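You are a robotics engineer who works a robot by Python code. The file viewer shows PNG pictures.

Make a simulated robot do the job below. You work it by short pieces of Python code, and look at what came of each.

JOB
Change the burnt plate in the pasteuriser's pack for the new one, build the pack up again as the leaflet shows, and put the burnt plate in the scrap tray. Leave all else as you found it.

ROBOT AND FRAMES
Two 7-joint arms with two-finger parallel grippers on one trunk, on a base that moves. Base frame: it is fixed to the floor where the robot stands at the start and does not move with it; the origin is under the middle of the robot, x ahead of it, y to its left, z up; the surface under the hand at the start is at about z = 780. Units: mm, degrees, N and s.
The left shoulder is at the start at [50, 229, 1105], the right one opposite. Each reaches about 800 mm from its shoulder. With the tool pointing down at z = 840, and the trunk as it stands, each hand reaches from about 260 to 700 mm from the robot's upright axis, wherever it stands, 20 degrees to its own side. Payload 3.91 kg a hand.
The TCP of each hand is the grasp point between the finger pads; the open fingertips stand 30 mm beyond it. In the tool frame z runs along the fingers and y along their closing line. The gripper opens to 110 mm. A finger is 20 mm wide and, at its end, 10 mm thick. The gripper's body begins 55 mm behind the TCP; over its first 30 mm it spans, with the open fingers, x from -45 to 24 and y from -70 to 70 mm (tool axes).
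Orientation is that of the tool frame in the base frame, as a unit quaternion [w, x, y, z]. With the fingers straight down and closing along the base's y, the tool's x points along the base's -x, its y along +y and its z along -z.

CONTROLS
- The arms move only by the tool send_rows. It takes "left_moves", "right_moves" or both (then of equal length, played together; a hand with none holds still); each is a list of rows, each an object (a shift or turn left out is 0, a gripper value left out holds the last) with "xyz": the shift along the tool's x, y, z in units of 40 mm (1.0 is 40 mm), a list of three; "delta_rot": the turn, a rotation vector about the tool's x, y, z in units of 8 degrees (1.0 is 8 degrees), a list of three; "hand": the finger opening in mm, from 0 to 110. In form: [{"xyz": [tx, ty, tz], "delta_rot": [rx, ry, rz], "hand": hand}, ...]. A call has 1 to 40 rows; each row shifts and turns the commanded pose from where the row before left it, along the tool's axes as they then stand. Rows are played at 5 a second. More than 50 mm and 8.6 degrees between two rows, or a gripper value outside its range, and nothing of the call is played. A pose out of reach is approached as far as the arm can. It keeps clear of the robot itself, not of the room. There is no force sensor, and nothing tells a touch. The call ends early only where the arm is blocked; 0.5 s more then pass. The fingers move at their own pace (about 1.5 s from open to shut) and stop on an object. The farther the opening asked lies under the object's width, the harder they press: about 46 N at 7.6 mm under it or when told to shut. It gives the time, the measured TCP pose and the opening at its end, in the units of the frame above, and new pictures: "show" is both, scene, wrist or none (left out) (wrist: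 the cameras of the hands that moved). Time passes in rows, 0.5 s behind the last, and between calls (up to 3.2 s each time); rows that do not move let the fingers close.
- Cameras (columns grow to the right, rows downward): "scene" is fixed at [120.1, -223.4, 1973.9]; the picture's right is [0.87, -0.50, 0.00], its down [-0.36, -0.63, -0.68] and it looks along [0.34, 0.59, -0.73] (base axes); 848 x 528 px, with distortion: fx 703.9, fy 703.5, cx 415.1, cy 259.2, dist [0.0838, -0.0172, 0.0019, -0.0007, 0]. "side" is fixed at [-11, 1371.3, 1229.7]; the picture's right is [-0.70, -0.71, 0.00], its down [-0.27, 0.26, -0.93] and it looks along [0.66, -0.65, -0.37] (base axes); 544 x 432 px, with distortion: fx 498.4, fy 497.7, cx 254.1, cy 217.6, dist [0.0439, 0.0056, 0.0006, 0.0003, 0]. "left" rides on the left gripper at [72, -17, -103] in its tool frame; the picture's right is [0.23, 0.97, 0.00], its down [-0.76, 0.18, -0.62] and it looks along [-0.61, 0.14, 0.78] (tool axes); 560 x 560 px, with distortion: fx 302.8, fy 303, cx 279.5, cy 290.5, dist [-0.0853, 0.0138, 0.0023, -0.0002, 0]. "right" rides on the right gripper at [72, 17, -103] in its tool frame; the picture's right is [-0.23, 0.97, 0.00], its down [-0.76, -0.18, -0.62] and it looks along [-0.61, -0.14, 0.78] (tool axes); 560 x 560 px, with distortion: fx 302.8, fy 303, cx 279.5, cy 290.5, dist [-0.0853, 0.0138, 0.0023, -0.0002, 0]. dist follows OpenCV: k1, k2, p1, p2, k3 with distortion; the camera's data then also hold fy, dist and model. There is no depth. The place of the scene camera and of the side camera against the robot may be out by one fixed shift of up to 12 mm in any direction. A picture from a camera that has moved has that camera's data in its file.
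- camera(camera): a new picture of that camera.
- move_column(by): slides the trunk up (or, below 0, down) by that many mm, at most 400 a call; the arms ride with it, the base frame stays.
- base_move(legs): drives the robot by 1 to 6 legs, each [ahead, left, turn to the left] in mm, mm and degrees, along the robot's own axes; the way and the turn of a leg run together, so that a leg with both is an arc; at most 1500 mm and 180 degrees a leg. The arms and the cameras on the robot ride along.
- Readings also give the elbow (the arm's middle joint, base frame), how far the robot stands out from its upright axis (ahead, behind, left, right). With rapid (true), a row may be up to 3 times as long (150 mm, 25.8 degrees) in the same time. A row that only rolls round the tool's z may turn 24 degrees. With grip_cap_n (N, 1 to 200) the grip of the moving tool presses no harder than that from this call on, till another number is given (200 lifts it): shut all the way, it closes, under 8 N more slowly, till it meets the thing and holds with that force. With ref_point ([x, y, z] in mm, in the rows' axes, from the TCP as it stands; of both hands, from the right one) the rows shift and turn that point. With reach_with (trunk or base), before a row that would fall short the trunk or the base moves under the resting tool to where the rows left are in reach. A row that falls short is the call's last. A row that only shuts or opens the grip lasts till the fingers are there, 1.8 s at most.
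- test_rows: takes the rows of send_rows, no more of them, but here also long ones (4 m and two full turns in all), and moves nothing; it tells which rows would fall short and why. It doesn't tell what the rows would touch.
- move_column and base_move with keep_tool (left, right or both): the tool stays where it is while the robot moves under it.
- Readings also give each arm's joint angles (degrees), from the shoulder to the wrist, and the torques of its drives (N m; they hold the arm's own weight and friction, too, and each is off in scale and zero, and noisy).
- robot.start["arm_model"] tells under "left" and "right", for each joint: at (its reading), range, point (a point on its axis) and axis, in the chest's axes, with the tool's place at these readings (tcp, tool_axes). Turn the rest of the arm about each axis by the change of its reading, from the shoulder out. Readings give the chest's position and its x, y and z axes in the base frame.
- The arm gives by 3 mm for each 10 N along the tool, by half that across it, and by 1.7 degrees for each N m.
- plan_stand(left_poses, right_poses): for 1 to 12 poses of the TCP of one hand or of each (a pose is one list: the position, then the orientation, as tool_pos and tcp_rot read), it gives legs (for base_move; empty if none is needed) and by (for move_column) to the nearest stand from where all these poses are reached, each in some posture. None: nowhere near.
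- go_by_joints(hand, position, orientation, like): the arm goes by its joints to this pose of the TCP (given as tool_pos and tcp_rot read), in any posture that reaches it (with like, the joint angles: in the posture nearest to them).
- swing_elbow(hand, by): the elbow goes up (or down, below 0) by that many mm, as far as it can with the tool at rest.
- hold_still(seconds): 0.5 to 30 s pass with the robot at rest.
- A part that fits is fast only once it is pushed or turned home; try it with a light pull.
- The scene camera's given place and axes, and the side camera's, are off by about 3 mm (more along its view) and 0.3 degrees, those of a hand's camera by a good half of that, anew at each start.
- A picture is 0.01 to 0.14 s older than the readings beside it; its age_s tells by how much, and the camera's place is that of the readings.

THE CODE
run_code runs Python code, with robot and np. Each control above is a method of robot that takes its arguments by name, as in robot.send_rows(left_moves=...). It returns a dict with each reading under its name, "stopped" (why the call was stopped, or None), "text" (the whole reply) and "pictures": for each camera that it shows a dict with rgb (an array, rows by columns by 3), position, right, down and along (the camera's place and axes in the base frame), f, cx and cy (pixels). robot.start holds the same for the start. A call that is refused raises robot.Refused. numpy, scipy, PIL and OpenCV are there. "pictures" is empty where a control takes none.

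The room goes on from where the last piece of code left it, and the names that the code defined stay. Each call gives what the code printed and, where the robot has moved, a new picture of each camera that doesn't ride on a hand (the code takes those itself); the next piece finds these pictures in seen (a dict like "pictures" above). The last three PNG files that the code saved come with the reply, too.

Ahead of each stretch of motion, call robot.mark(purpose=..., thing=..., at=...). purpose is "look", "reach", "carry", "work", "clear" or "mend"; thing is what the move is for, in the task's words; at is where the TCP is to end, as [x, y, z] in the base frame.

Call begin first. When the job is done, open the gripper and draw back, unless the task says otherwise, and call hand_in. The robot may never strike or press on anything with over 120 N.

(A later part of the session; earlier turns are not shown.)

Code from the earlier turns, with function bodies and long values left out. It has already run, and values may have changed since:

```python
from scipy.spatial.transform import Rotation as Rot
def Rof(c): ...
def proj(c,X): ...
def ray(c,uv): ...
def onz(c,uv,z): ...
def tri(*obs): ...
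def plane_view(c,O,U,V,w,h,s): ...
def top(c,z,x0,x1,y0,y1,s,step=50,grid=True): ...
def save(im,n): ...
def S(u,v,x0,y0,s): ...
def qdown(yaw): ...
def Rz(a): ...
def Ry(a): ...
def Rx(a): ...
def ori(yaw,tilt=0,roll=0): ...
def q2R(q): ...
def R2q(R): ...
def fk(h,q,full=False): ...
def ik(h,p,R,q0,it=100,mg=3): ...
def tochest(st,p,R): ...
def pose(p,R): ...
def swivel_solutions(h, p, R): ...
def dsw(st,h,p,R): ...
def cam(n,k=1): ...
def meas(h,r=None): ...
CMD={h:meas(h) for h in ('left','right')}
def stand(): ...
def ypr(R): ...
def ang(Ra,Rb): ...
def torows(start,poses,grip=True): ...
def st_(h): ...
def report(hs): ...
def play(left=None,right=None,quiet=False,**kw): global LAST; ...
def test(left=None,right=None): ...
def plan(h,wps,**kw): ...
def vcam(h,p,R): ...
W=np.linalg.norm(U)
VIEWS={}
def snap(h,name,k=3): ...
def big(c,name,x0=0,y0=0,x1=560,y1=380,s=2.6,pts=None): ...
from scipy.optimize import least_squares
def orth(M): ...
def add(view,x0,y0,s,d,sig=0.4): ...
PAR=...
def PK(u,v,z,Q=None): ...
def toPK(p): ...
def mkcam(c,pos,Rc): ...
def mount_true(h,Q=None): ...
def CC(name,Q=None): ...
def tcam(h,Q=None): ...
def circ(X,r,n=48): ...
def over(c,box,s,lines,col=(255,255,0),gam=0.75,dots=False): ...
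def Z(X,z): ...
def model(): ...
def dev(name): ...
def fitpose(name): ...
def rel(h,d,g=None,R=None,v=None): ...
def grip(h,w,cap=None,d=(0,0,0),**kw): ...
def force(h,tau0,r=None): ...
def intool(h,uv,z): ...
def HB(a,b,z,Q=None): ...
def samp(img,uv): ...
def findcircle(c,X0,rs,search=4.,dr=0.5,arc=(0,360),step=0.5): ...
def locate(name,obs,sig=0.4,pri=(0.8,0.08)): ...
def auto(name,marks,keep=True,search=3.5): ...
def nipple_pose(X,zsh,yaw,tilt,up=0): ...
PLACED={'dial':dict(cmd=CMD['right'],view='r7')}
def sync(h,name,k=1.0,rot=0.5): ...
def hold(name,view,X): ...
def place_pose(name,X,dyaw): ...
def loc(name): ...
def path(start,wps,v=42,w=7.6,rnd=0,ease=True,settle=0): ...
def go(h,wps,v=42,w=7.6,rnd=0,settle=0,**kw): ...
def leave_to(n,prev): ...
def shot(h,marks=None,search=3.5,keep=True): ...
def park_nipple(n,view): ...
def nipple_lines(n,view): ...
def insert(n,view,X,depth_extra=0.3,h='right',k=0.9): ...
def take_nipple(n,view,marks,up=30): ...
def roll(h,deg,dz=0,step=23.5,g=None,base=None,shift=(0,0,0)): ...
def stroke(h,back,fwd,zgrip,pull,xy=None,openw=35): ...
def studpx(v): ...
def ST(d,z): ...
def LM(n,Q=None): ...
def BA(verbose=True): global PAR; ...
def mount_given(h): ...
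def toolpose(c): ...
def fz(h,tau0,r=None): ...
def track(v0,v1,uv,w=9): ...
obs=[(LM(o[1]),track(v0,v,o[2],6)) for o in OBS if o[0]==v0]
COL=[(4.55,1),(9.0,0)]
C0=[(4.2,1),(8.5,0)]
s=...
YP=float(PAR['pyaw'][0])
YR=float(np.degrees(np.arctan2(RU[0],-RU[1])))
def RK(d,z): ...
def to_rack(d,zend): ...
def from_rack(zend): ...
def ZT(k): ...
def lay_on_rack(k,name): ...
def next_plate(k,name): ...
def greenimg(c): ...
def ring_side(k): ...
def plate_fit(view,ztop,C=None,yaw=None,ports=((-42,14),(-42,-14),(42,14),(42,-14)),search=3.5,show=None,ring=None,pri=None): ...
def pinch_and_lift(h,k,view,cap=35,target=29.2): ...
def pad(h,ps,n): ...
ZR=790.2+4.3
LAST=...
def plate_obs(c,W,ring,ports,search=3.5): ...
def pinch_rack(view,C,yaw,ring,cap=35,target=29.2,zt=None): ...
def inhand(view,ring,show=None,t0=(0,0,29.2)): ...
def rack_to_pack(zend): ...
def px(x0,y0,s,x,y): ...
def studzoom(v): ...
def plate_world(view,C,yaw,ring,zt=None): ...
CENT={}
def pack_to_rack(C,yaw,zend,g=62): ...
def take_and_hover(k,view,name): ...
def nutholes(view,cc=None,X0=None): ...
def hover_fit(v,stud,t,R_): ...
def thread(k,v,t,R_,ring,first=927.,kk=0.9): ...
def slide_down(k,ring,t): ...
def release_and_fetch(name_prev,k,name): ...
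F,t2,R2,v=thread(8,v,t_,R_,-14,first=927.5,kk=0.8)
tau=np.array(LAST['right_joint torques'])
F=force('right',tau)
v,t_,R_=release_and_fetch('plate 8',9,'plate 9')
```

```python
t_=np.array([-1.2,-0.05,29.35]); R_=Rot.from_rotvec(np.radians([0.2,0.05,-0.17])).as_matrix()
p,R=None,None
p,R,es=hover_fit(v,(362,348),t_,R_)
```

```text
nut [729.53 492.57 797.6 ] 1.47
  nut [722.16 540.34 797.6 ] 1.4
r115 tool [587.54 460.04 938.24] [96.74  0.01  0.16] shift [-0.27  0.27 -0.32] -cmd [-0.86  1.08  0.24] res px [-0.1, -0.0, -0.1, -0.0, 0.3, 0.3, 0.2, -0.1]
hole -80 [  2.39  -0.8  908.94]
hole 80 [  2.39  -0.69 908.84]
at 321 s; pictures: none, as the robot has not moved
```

```python
F,t2,R2,v=thread(9,v,t_,R_,14,first=927.3,kk=0.88)
if F[2]>-4 and abs(t2[2]-t_[2])<0.9: F,v=slide_down(9,14,t_-[0,0,0.3])
```

```text
centre off [-1.03  2.28] z 938.2421843074427
right t 322.3 pos [587.  457.8 928.1] ypr [96.49 -0.    0.  ] err [-2.3   0.85  1.04] [0.0, 0.0, -0.45] grip 50.9 
   q [84.3, 22.6, -82.5, 114.4, 87.5, -97.0, 18.7] tau [14.82, 0.36, 7.14, 1.12, 0.09, 0.02, -0.09] elb [699.4, 180.7, 1083.7]
r116 campose [587.64 456.14 927.92] -cmd [-1.67 -0.81  0.86] [-0.19  0.07 -0.33] | read-campose [-0.64  1.66  0.18] [ 0.19 -0.07 -0.12]
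   (-42, 14) [-1.4 -0.3] 6.33   (-42, -14) [-0.5 -0.3] 1.33   (42, 14) [-1.4  0. ] 5.15   (42, -14) [-0.7  0. ] 2.12   (-80, 0) [-1.2 -0.3] 2.92
 in hand [-1.14 -0.15 29.57] rot [ 0.34 -0.38 -0.25] res [-0.  -0.9  0.2  1.  -0.  -0.3  0.1  0.3 -0.2 -0. ]
F [-1.45 -0.82 -0.21]
right t 323.8 pos [588.1 458.5 891.5] ypr [97.13 -0.    0.  ] err [-1.2   1.55  1.5 ] [0.0, 0.0, 0.2] grip 51.3 
   q [80.7, 22.9, -85.6, 114.2, 82.6, -94.1, 17.6] tau [14.18, 0.68, 6.26, 1.62, 0.27, -0.24, -0.09] elb [693.6, 178.0, 1064.7]
F [-0.84 -2.32 -1.11]
r117 campose [588.79 457.37 891.63] -cmd [-0.52  0.41  1.63] [-0.04 -0.05  0.04] | read-campose [-0.69  1.13 -0.13] [0.04 0.05 0.16]
   (-42, 14) [0.7 0.2] 6.27   (-42, -14) [ 0.6 -0.6] 1.45   (42, 14) [0.4 0.8] 4.66   (42, -14) [0.2 0.2] 2.96
r117 tool [588.4  457.81 890.66] [96.82 -0.06 -0.02] shift [-0.05 -0.13 -0.9 ] -cmd [-0.91  0.85  0.66] res px [-0.2, -0.7, 0.3, 0.9, -0.1, -0.4, -0.0, 0.2]
  plate centre in tool [-1.17 -0.13 29.16]
at 324 s; pictures: scene, side, c.png, a.png, b.png
```

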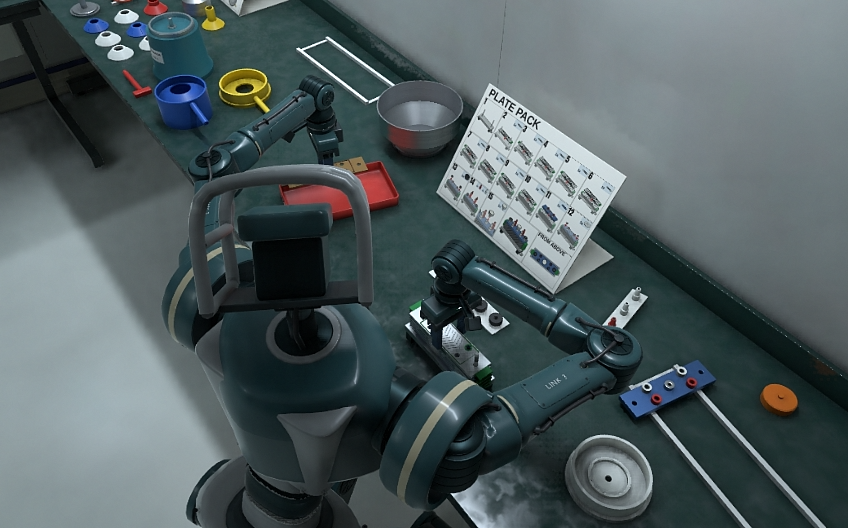

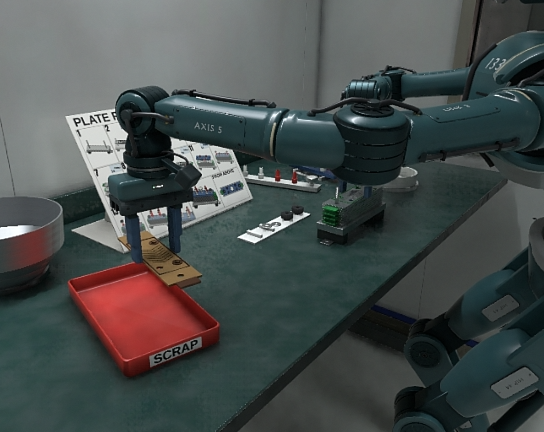

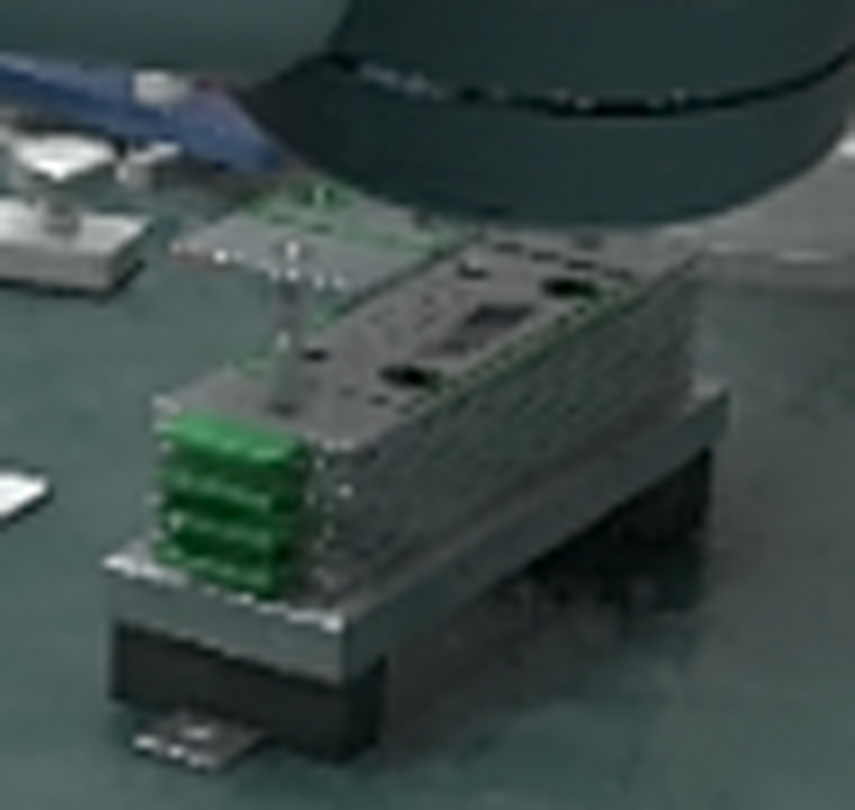

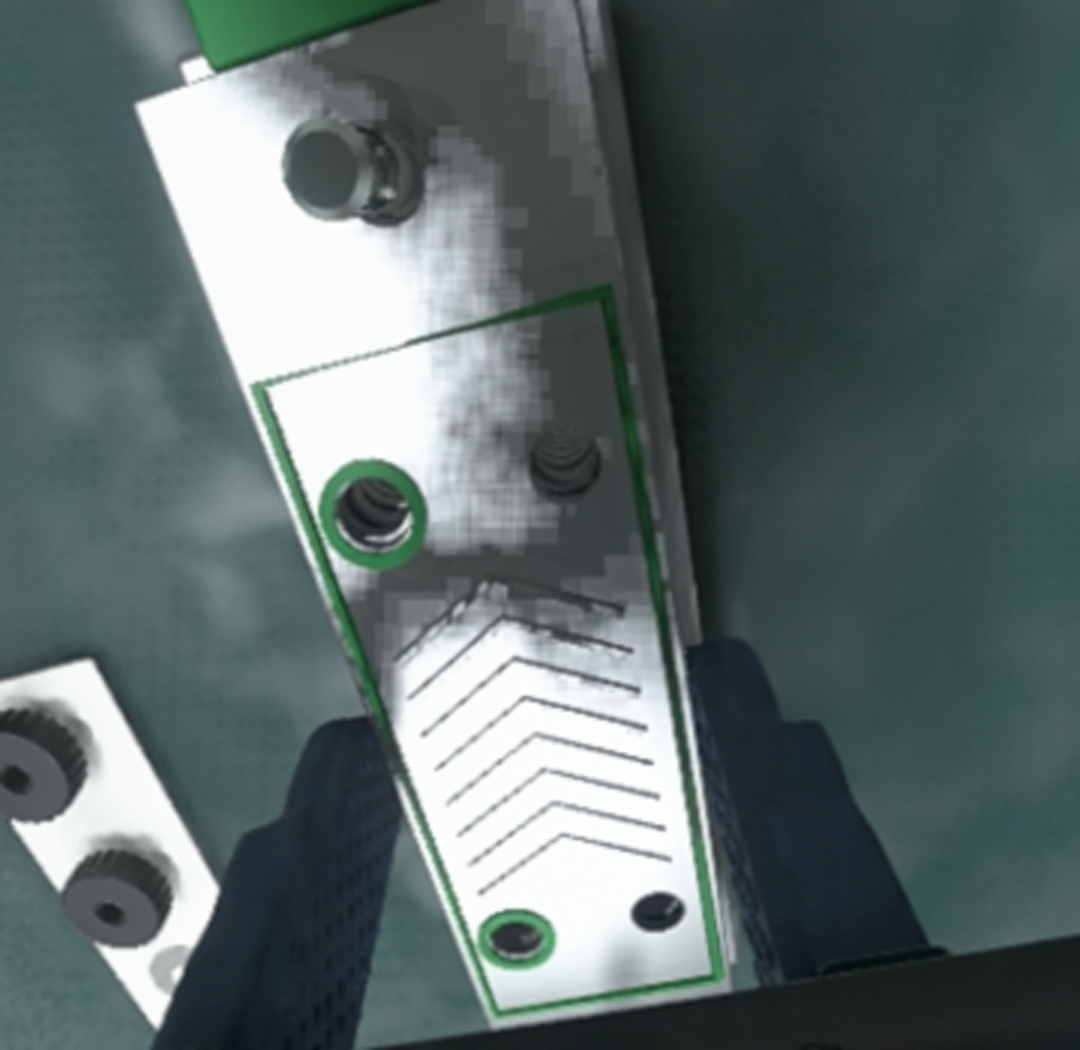

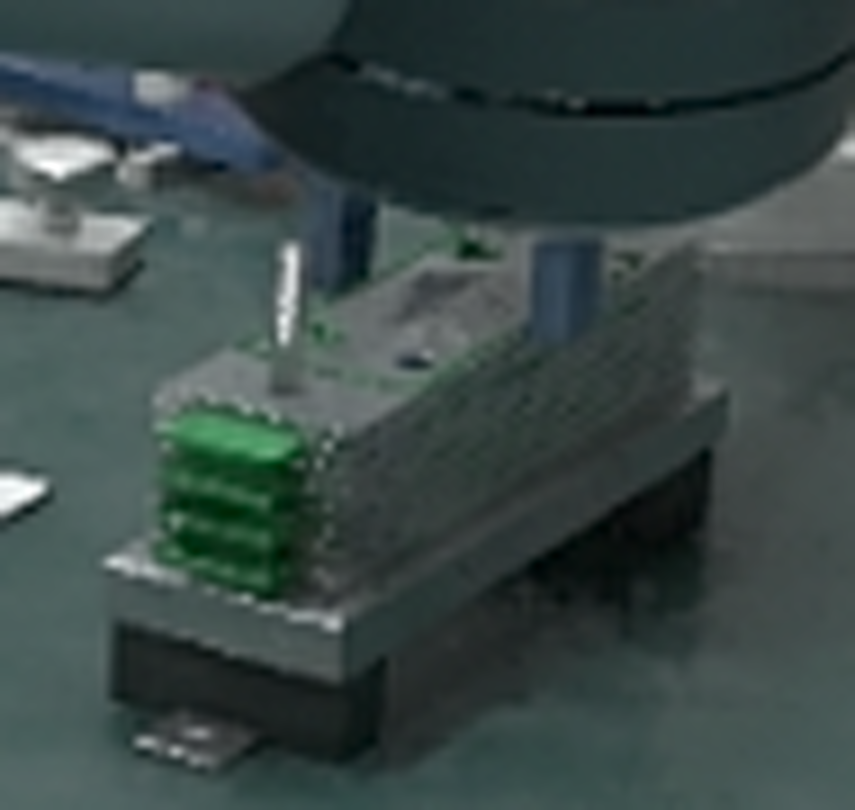

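```python
BL={n:toPK(LM(n)) for n in('colwhL','colwhR','colredL','colredR','col0')}; print(BL, PAR['cu'],PAR['cv'],PAR['cz'])
DZB=790.2-862.0
def blueW(C,yaw,dz):
    return lambda b:np.array([C[0],C[1],dz+b[2]])+Rz(yaw)@[b[1],b[0],0]
def blue_obs(cc,W,names,search=4.):
    obs=[]
    for n in names:
        X0=W(BL[n]); X,s=findcircle(cc,X0,C0 if n=='col0' else COL,search); obs.append((n,X0,proj(cc,X)[0])); print('  ',n,(X-X0)[:2].round(1),round(s,2),end='')
    print(); return obs
def blue_lines(W): return [circ(W(BL[n]),r,20) for n in BL for r in (4.55,9)]+[circ(W((s*80,0,874.5)),5,16) for s in(-1,1)]
vb=PLACED['blue']['view']; c=VIEWS[vb]; p0,R0_=toolpose(c); p0=(p0+c['tcp'][0])/2; t,M=mount_true('right'); cc=mkcam(c,p0+R0_@t,M@R0_.T)
W=blueW(PLACED['blue']['read'],YR-90,DZB); obs=blue_obs(cc,W,list(BL))
s=least_squares(lambda e:np.r_[((proj(cc,[blueW(e[:2],e[2],DZB+e[3])(BL[o[0]]) for o in obs])-[o[2] for o in obs])/.3).ravel(),e[3]/.8],[916,186.5,YR-90,0],loss='soft_l1',f_scale=2)
print(s.x,(s.fun*.3).round(1),p0); CENT['blue']=(np.array([s.x[0],s.x[1],0]),s.x[2])
save(over(cc,(100,0,460,350),3,blue_lines(blueW(s.x[:2],s.x[2],DZB+s.x[3])),dots=True,gam=.9),'a.png')
print(intool('right',np.array([[0,0]]),20))
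```

```text
{'colwhL': array([ 42.03, -14.03, 885.41]), 'colwhR': array([-42.03, -14.03, 885.41]), 'colredL': array([ 42.03,  14.03, 885.41]), 'colredR': array([-42.03,  14.03, 885.41]), 'col0': array([  0.  ,   0.  , 885.27])} [94.92] [25.85] [874.6]
Traceback (most recent call last):
  File "code109", line 12, in <module>
    W=blueW(PLACED['blue']['read'],YR-90,DZB); obs=blue_obs(cc,W,list(BL))
                                                   ~~~~~~~~^^^^^^^^^^^^^^^
  File "code109", line 8, in blue_obs
    X0=W(BL[n]); X,s=findcircle(cc,X0,C0 if n=='col0' else COL,search); obs.append((n,X0,proj(cc,X)[0])); print('  ',n,(X-X0)[:2].round(1),round(s,2),end='')
  File "code109", line 4, in <lambda>
    return lambda b:np.array([C[0],C[1],dz+b[2]])+Rz(yaw)@[b[1],b[0],0]
                    ~~~~~~~~^^^^^^^^^^^^^^^^^^^^^
ValueError: setting an array element with a sequence. The requested array has an inhomogeneous shape after 1 dimensions. The detected shape was (3,) + inhomogeneous part.
at 324 s; pictures: none, as the robot has not moved
```

```python
W=blueW(PLACED['blue']['read'][0],YR-90,DZB); obs=blue_obs(cc,W,list(BL))
s=least_squares(lambda e:np.r_[((proj(cc,[blueW(e[:2],e[2],DZB+e[3])(BL[o[0]]) for o in obs])-[o[2] for o in obs])/.3).ravel(),e[3]/.8],[916,186.5,YR-90,0],loss='soft_l1',f_scale=2)
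print(s.x,(s.fun*.3).round(1),p0); CENT['blue']=(np.array([s.x[0],s.x[1],0]),s.x[2])
save(over(cc,(100,0,460,350),3,blue_lines(blueW(s.x[:2],s.x[2],DZB+s.x[3])),dots=True,gam=.9),'a.png')
```

```text
colwhL [-0.9 -0.1] 4.44   colwhR [-0.4 -0.4] 4.89   colredL [-0.7 -0.1] 3.25   colredR [-0.1 -0.6] 3.62   col0 [ 0.4 -0.5] 3.31
[915.86 186.12 -93.58  -0.35] [ 0.   0.5 -0.3  0.3  0.2  0.3  0.2 -0.3 -0.1 -1.5 -0.1] [916.59 186.09 822.04]
at 324 s; pictures: a.png
```

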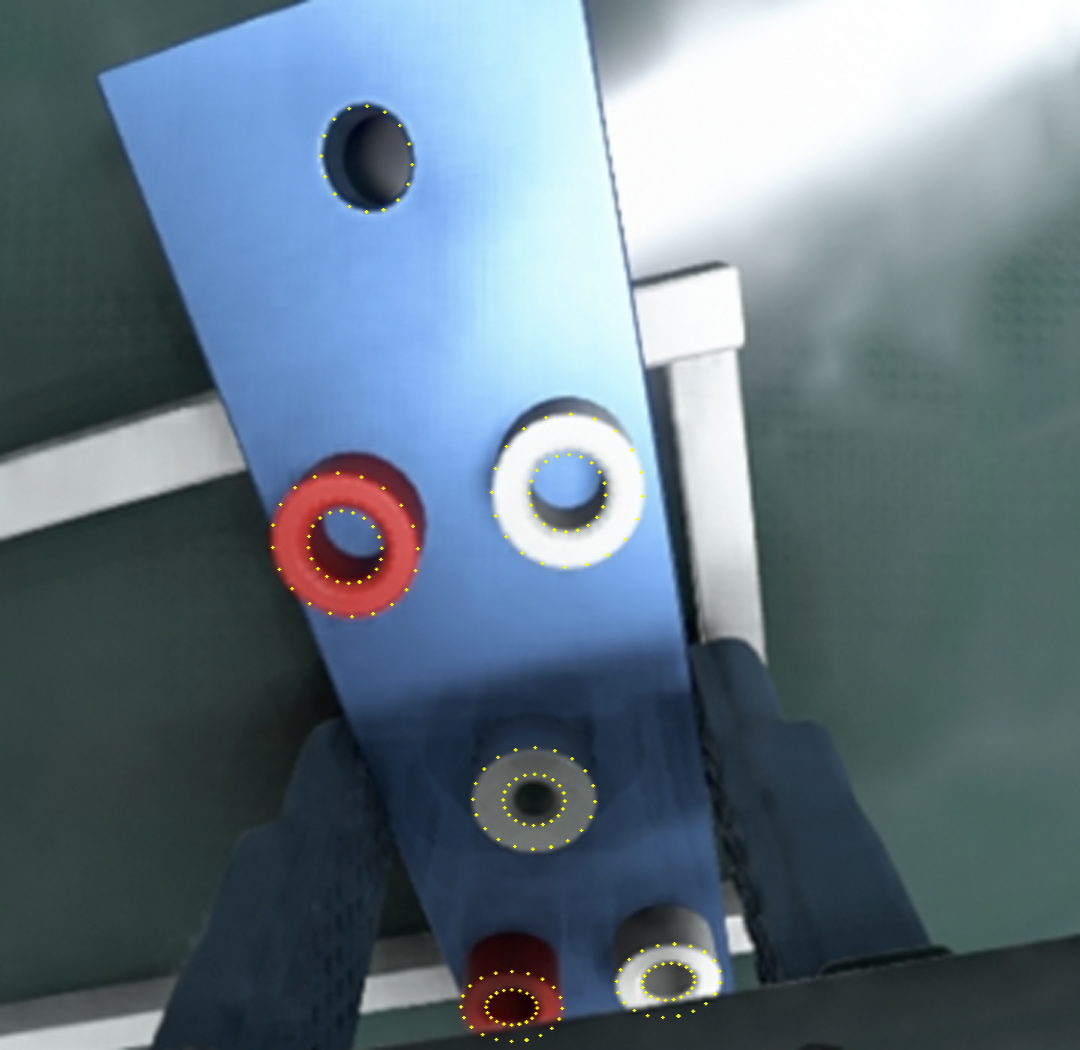

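```python
tau=np.array(LAST['right_joint torques'])
go('right',[rel('right',(0,0,-0.9))],v=2); print(force('right',tau))
robot.mark(purpose='clear',thing='plate 9',at=list(PK(0,0,945)))
grip('right',60,quiet=True)
C,yw=CENT['blue']
robot.mark(purpose='reach',thing='pressure plate',at=list(Z(C,824.7)))
go('right',pack_to_rack(C,yw+90,849),rnd=0.8,settle=1)
def blue_fit(view,W,names=('colwhR','colredR','col0','colwhL','colredL'),show=None):
    obs=blue_obs(CC(view),W,names); p,R=locate(view,[o[1:] for o in obs],sig=0.3,pri=(1.0,0.1))
    print('  blue underside centre in tool',R.T@(W((0,0,862))-p))
    if show: save(over(VIEWS[view]['cc'],(100,0,460,350),3,blue_lines(W),dots=True,gam=.9),show)
    return p,R
WB=blueW(C,yw,DZB)
v=shot('right'); blue_fit(v,WB,show='a.png')
cs=cam('side',4); save(over(cs,(305,160,400,250),9,[]),'b.png')
cs=cam('scene',4); save(over(cs,(390,270,520,400),8,[]),'c.png')
```

```text
right t 324.4 pos [589.1 456.5 892.6] ypr [97.13 -0.08  0.09] err [-0.2  -0.45  3.5 ] [-0.09, 0.08, 0.2] grip 51.0 
   q [80.7, 23.1, -85.6, 114.4, 82.6, -94.2, 17.5] tau [13.53, 0.98, 6.31, 1.5, 0.08, -0.09, -0.08] elb [695.4, 179.3, 1060.4]
[ 0.43  0.48 -1.42]
right t 329.2 pos [913.7 187.3 850.6] ypr [-3.55  0.01 -0.23] err [-2.16  1.18  1.6 ] [-0.23, 0.01, 0.03] grip 62.0 
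   q [76.1, 52.5, -79.9, 66.8, 82.5, -85.9, 41.3] tau [16.27, 3.28, 6.93, 1.6, 0.14, 0.02, 0.01] elb [665.1, 20.3, 1066.5]
   colwhR [0.  0.1] 4.6   colredR [ 0.2 -0.2] 3.35   col0 [ 0.7 -0.4] 3.48   colwhL [-0.3 -0.1] 4.94   colredL [0.  0.3] 3.0
r118 tool [914.24 187.37 850.4 ] [-3.63 -0.01 -0.18] shift [ 0.18  0.07 -0.03] -cmd [-1.62  1.25  1.4 ] res px [-0.4, 0.4, 0.2, -0.2, 0.3, -1.2, 0.2, 0.3, -0.5, 0.1]
  blue underside centre in tool [-1.7  -0.96 60.2 ]
at 329 s; pictures: scene, side, a.png, b.png, c.png
```

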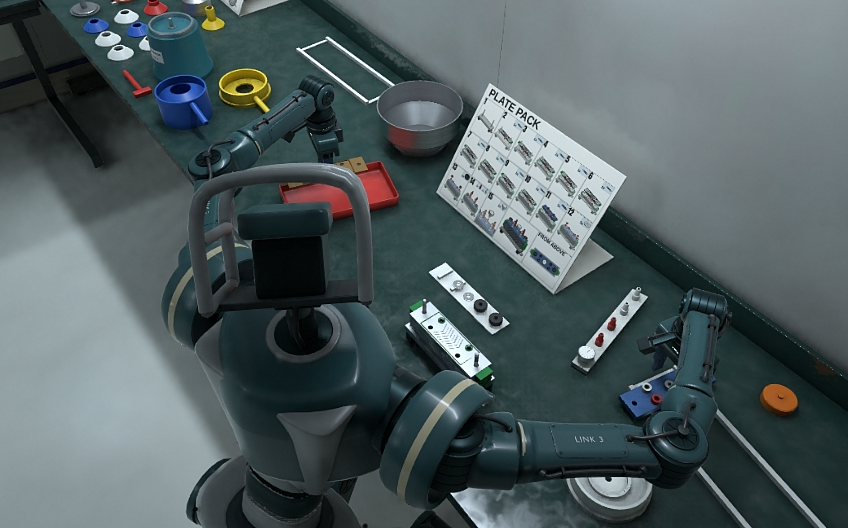

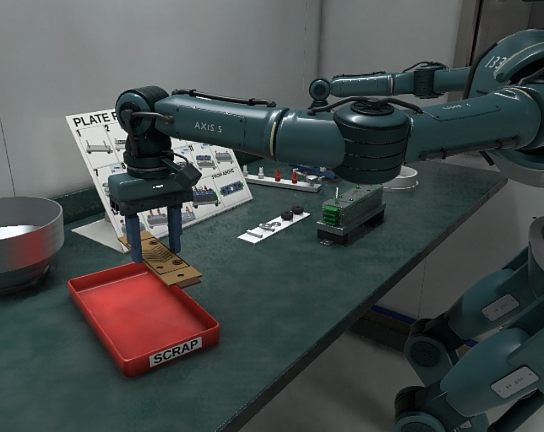

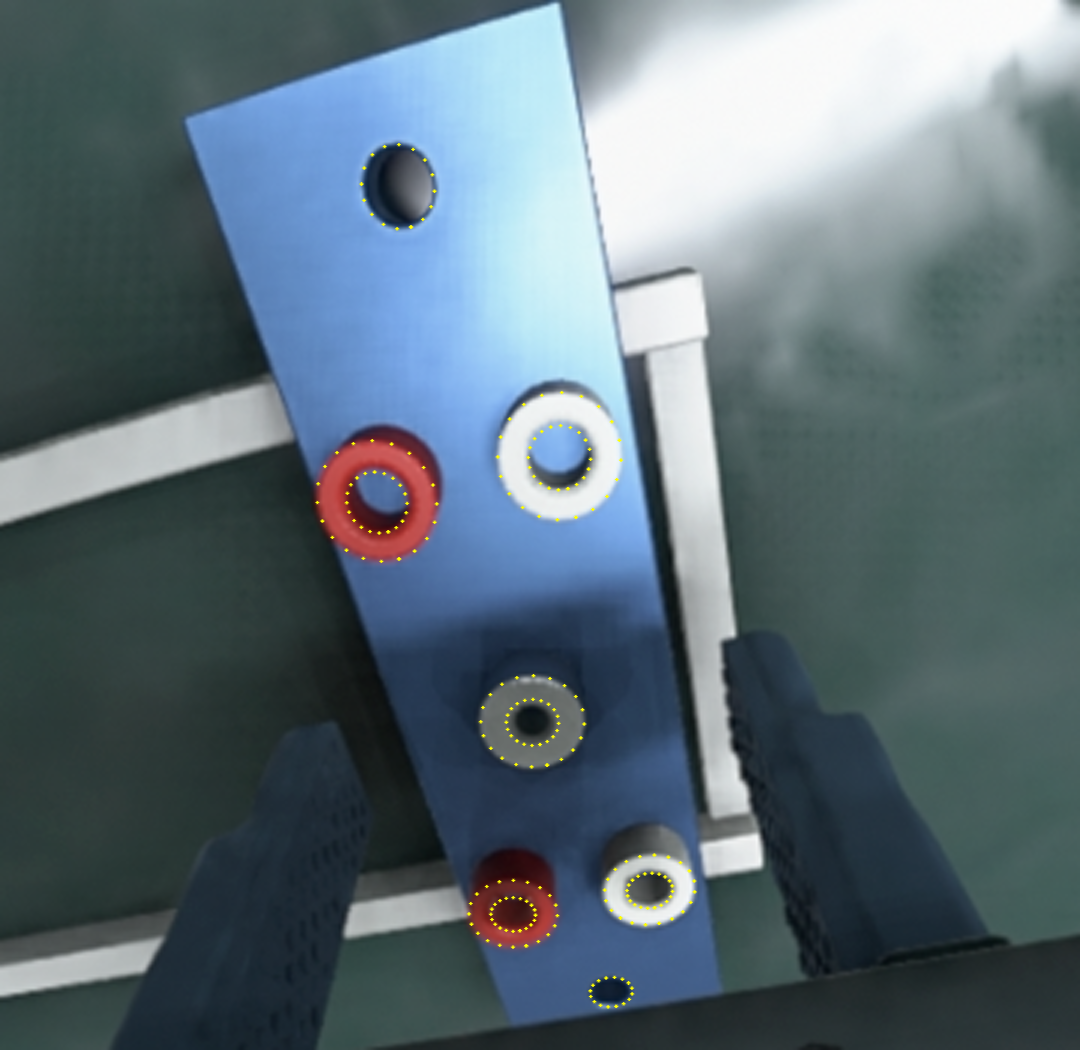

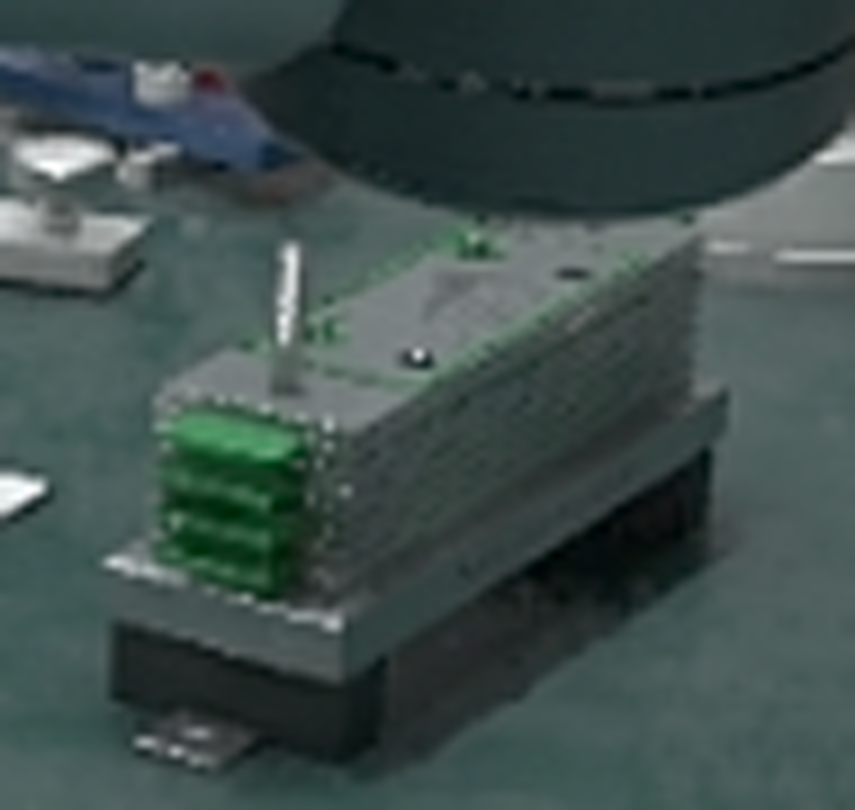

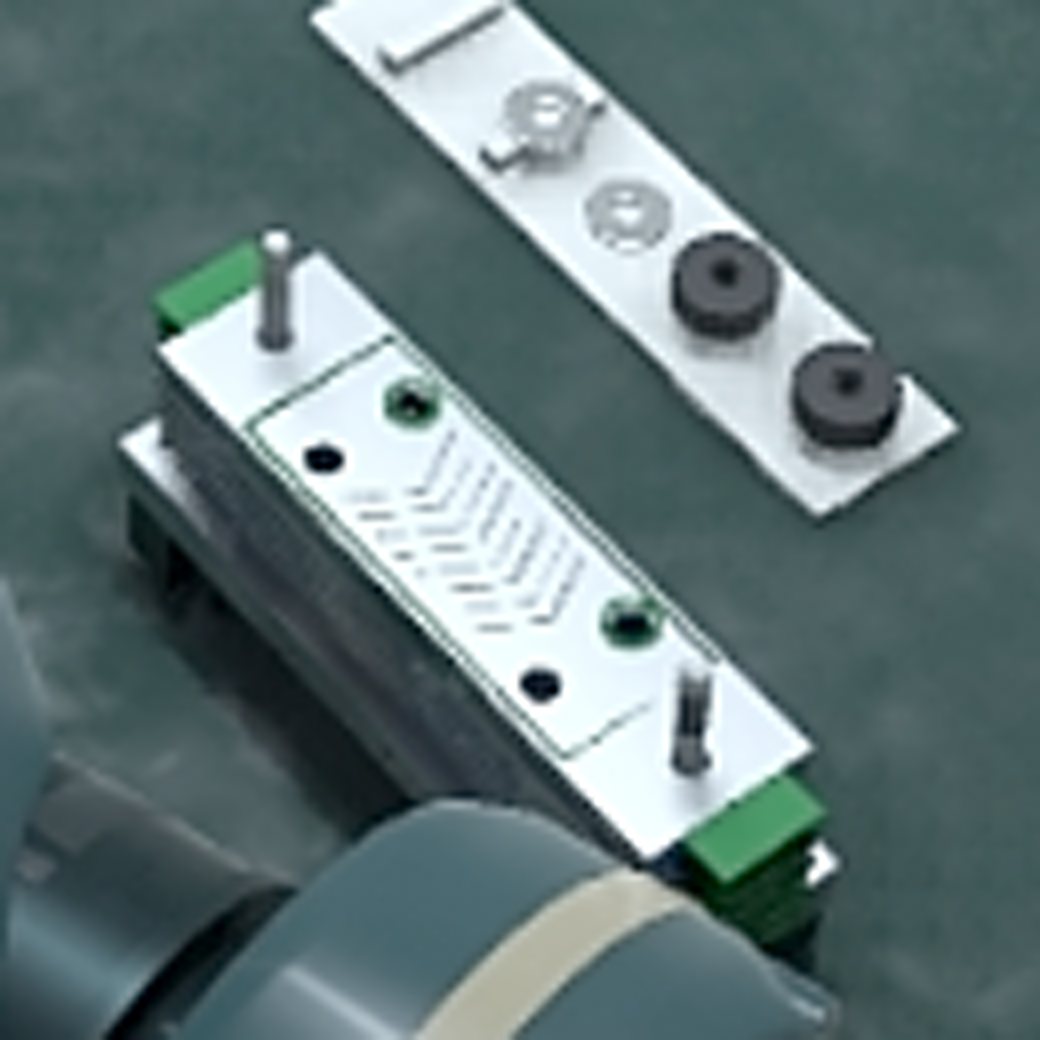

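```python
sync('right',v,0.85)
go('right',[(Z(C,824.6),ori(yw+90),61)],v=7)
v=shot('right'); p,R=blue_fit(v,WB,names=('colwhR','colredR','col0','colwhL'))
d=Z(C,824.4)-p; print(d)
if abs((R.T@d)[1])>0.8 or abs(d[2])>1.2: grip('right',0,200,d=R@((R.T@d)*[0,.8,.8]))
else: grip('right',0,200)
def blue_inhand(view,t0=(0,0,34.3),show=None):
    c=dict(tcam('right')); c['rgb']=VIEWS[view]['rgb']; obs=[]
    B_={n:np.array([-b[0],-b[1],-(b[2]-862)]) for n,b in BL.items() if n!='colredL'}; B_['hole']=np.array([80,0,-12.5])
    for n,b in B_.items():
        X,s=findcircle(c,b+t0,[(5.0,1)] if n=='hole' else [(3.0,1),(9,0)] if n=='col0' else COL,3); obs.append((b,proj(c,X)[0])); print('  ',n,(X-b-t0)[:2].round(1),round(s,2),end='')
    def mk(e): return np.array(t0)+e[:3],Rot.from_rotvec(np.radians(e[3:])).as_matrix()
    def res(e):
        t,R=mk(e); return np.r_[((proj(c,[t+R@o[0] for o in obs])-[o[1] for o in obs])/0.3).ravel(),e[:3]/[2,0.5,1.2],e[3:]/[0.3,0.7,0.3]]
    s=least_squares(res,np.zeros(6),loss='soft_l1',f_scale=2); t,R=mk(s.x)
    print('\n in hand',t,'rot',s.x[3:],'res',(s.fun[:10]*.3).round(1)); return t,R
va=shot('right'); t_,R_=blue_inhand(va)
assert 48<LAST['right_grip_width']<53 and abs(t_[2]-34.3)<2
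robot.mark(purpose='carry',thing='pressure plate',at=list(PK(0,0,896.3)))
go('right',rack_to_pack(939.5),rnd=0.8,settle=1)
v=shot('right'); dev(v); t_,R_=blue_inhand(v)
save(studzoom(v),'a.png'); save(over(CC(v),(0,0,560,350),2,[[LM(n)] for n in ('sNR','sFR')],gam=.8),'b.png')
```

```text
right t 330.6 pos [916.4 187.2 823.3] ypr [-3.55 -0.11 -0.23] err [ 0.54  1.08 -1.3 ] [-0.23, 0.12, 0.03] grip 62.0 
   q [73.4, 51.3, -80.0, 64.4, 81.9, -83.0, 40.2] tau [16.46, 2.06, 6.64, 0.86, 0.1, 0.06, -0.06] elb [666.5, 27.6, 1052.2]
   colwhR [ 0.5 -0.5] 4.98   colredR [ 0.7 -0.6] 3.62   col0 [ 1.1 -0.8] 3.45   colwhL [-0.4 -0.5] 4.84
r119 tool [916.1 186.5 823.5] [-3.57 -0.05 -0.32] shift [-0.5  -0.03  0.28] -cmd [ 0.25  0.38 -1.1 ] res px [-0.2, 0.4, 0.1, -0.3, 0.1, -1.3, 0.1, 0.9]
  blue underside centre in tool [ 0.19 -0.22 33.3 ]
[-0.25 -0.38  0.9 ]
right t 332.3 pos [915.3 185.3 823.3] ypr [-3.55 -0.1  -0.35] err [-0.56 -0.82 -1.3 ] [-0.34, 0.13, 0.03] grip 51.4 
   q [73.4, 51.5, -79.9, 64.7, 81.8, -83.1, 40.3] tau [20.03, 2.63, 7.94, 1.3, 0.2, -0.15, -0.06] elb [663.1, 23.4, 1056.1]
   colwhL [-0.3 -0.2] 4.76   colwhR [0. 0.] 4.86   colredR [-0.1 -0.4] 3.55   col0 [-0.3 -0.3] 4.27   hole [0.3 0.1] 3.24
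 in hand [ 0.32 -0.11 33.57] rot [-0.    0.26  0.18] res [-0.1  0.1  0.   0.3  0.3 -0.3  0.1 -0.1 -0.3  0. ]
right t 336.8 pos [588.1 458.4 938.9] ypr [96.81 -0.    0.  ] err [-0.3  -0.56 -0.6 ] [0.0, 0.0, -0.12] grip 51.4 
   q [84.4, 22.4, -81.4, 114.4, 87.9, -98.1, 18.4] tau [16.57, -0.63, 7.83, 0.67, 0.1, -0.03, -0.05] elb [699.7, 178.2, 1087.6]
r121 campose [589.92 457.61 938.47] -cmd [ 1.52 -1.34 -1.03] [-0.01 -0.11  0.01] | read-campose [-1.82  0.79  0.43] [ 0.01  0.11 -0.14]
   colwhL [-0.4 -0.3] 4.91   colwhR [-0.1  0. ] 4.94   colredR [ 0.  -0.4] 3.75   col0 [-1.4 -0.6] 3.16   hole [ 0.2 -0.2] 1.86
 in hand [ 0.21 -0.23 33.41] rot [0.11 0.14 0.13] res [ 0.1  0.3 -0.3  0.2  0.2  0.2  0.1 -1.9  0.  -0.2]
at 337 s; pictures: scene, side, a.png, b.png
```

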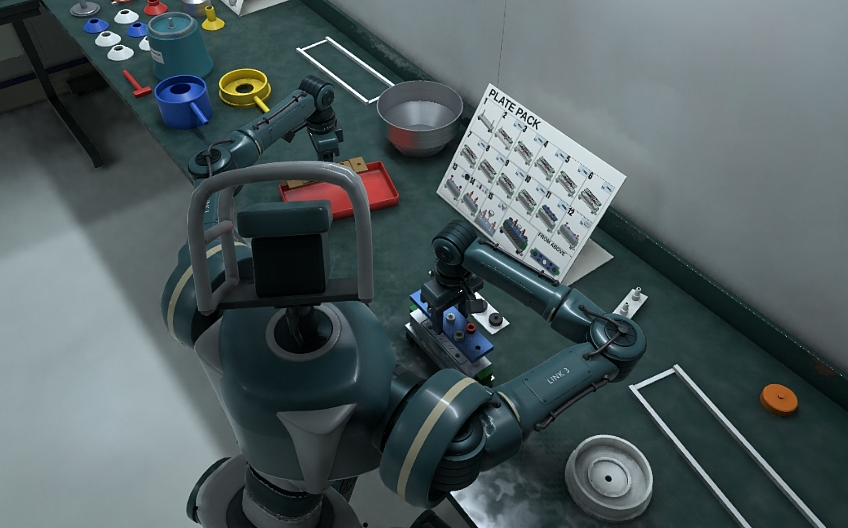

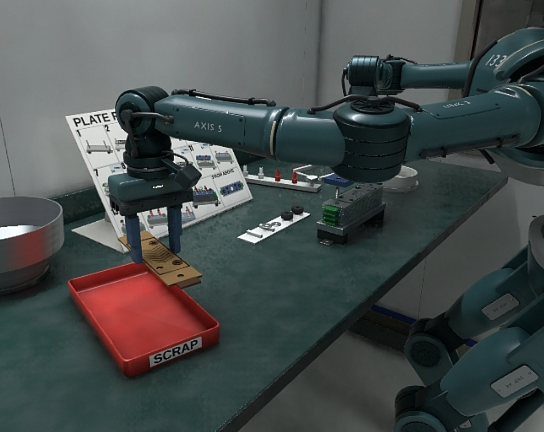

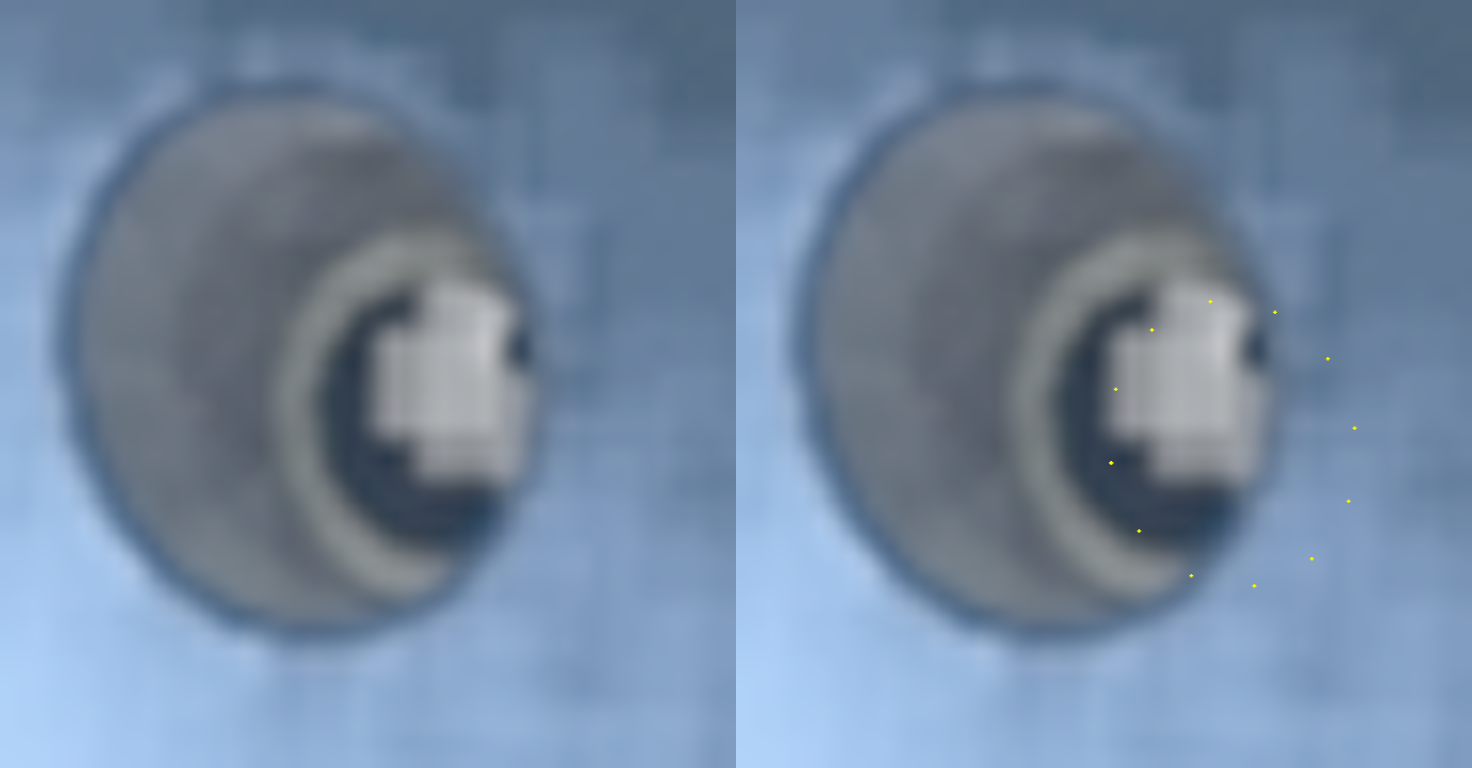

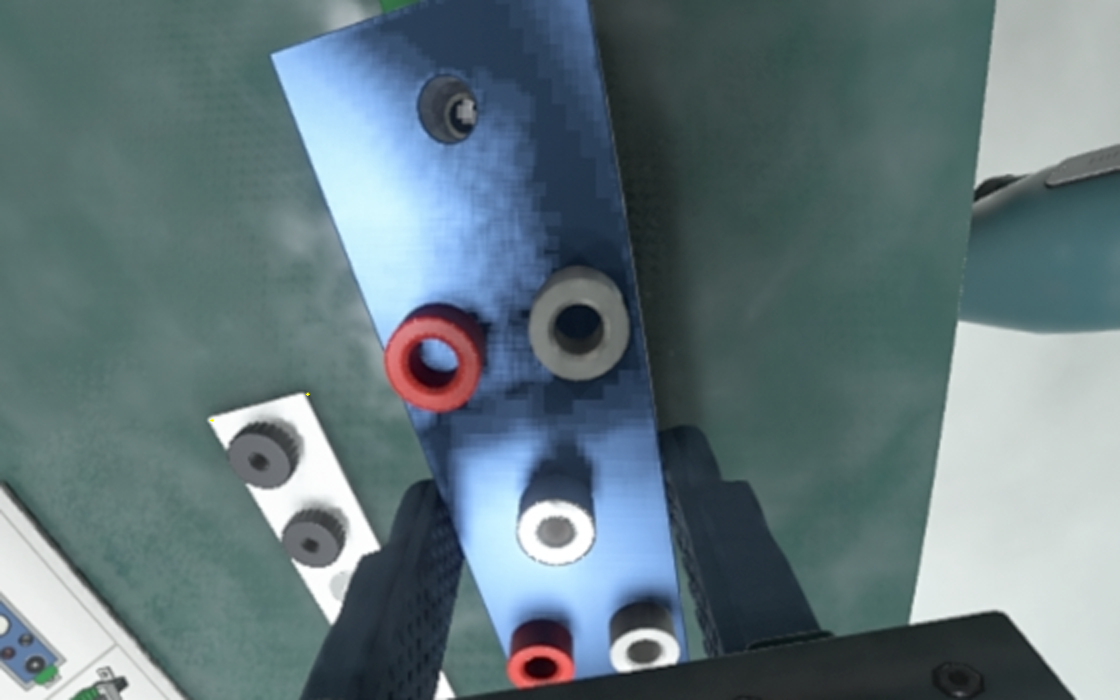

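```python
t_=np.array([0.27,-0.15,33.5]); R_=Rot.from_rotvec(np.radians([0.05,0.2,0.15])).as_matrix()
p,R,es=hover_fit(v,(443,414),t_,R_)
e=p+R@t_-PK(0,0,0); print(e)
assert np.abs(es[0][:2]-es[1][:2]).max()<0.9
TAU0=np.array(LAST['right_joint torques']); c0=CMD['right'][0].copy(); dz=p[2]-c0[2]; xy=c0[:2]-0.85*e[:2]
go('right',[(Z(xy,934-dz),None,None,3),(Z(xy,926.5-dz),None,None,3.5)])
F=force('right',TAU0); v=shot('right'); dev(v); t2,R2=blue_inhand(v); print('F',F); save(studzoom(v),'c.png')
if F[2]>-4 and abs(t2[2]-t_[2])<0.9:
    z=(LAST['right_tool_pos'][2]+toolpose(VIEWS[v])[0][2])/2
    go('right',[rel('right',(0,0,862+33.5+0.2-z))],v=7); F=force('right',TAU0); print('F',F)
    v=shot('right'); dev(v); blue_fit(v,blueW(PK(0,0,0),YP,0),names=('colwhR','colredR','colwhL'),show='a.png')
cs=cam('side',4); save(over(cs,(305,160,400,250),9,[]),'b.png')
```

```text
nut [730.53 491.47 797.6 ] 1.48
  nut [722.96 538.94 797.6 ] 1.48
r121 tool [588.59 458.41 938.96] [97.02  0.01 -0.08] shift [-0.42  0.4   0.28] -cmd [ 0.19 -0.55 -0.54] res px [-0.1, -0.1, -0.1, -0.1, 0.3, 0.2, 0.1, 0.1]
hole -80 [ -0.84   0.21 905.73]
hole 80 [ -0.84   0.43 905.2 ]
[  0.42  -0.79 905.46]
right t 338.1 pos [587.4 457.6 928.1] ypr [96.81 -0.01 -0.16] err [-0.64 -2.03  1.06] [0.01, -0.16, -0.12] grip 51.4 
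   q [83.2, 22.4, -82.4, 114.4, 86.3, -97.2, 18.3] tau [16.07, 0.61, 8.04, 0.64, 0.07, -0.03, -0.02] elb [696.2, 177.0, 1083.4]
r122 campose [587.98 458.82 927.86] -cmd [-0.07 -0.81  0.82] [ 0.05 -0.14  0.02] | read-campose [-0.58 -1.22  0.24] [-0.04 -0.02 -0.14]
   colwhL [-0.4 -0.2] 4.78   colwhR [-0.1 -0.1] 4.42   colredR [-0.1 -0.5] 3.63   col0 [-1.4 -0.7] 3.13   hole [ 0.2 -0.3] 2.56
 in hand [ 0.21 -0.24 33.37] rot [0.1  0.18 0.06] res [-0.1  0.4 -0.2  0.3  0.1  0.1  0.3 -1.8 -0.  -0.1]
F [ 1.24 -1.73 -0.27]
right t 339.5 pos [587.7 459.5 897.2] ypr [96.81 -0.17 -0.15] err [-0.34 -0.13  2.44] [-0.15, -0.17, -0.12] grip 51.4 
   q [80.1, 22.5, -85.1, 113.9, 82.0, -94.7, 17.7] tau [15.15, 1.05, 6.63, 1.2, 0.0, -0.22, -0.03] elb [694.3, 180.2, 1063.4]
F [ 0.47 -4.05 -2.71]
r123 campose [588.5  459.14 896.61] -cmd [ 0.45 -0.5   1.85] [-0.05 -0.07 -0.01] | read-campose [-0.8   0.36  0.59] [-0.1  -0.1  -0.11]
   colwhR [0.1 0.4] 4.24   colredR [0.8 0.7] 3.64   colwhL [0.3 0.8] 4.95
r123 tool [588.17 458.89 895.82] [96.9  -0.   -0.04] shift [ 0.07 -0.43 -1.08] -cmd [ 0.13 -0.74  1.07] res px [-0.7, 0.2, 0.5, -0.6, 0.1, 0.2]
  blue underside centre in tool [-0.04 -0.21 33.82]
at 340 s; pictures: scene, side, c.png, a.png, b.png
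```

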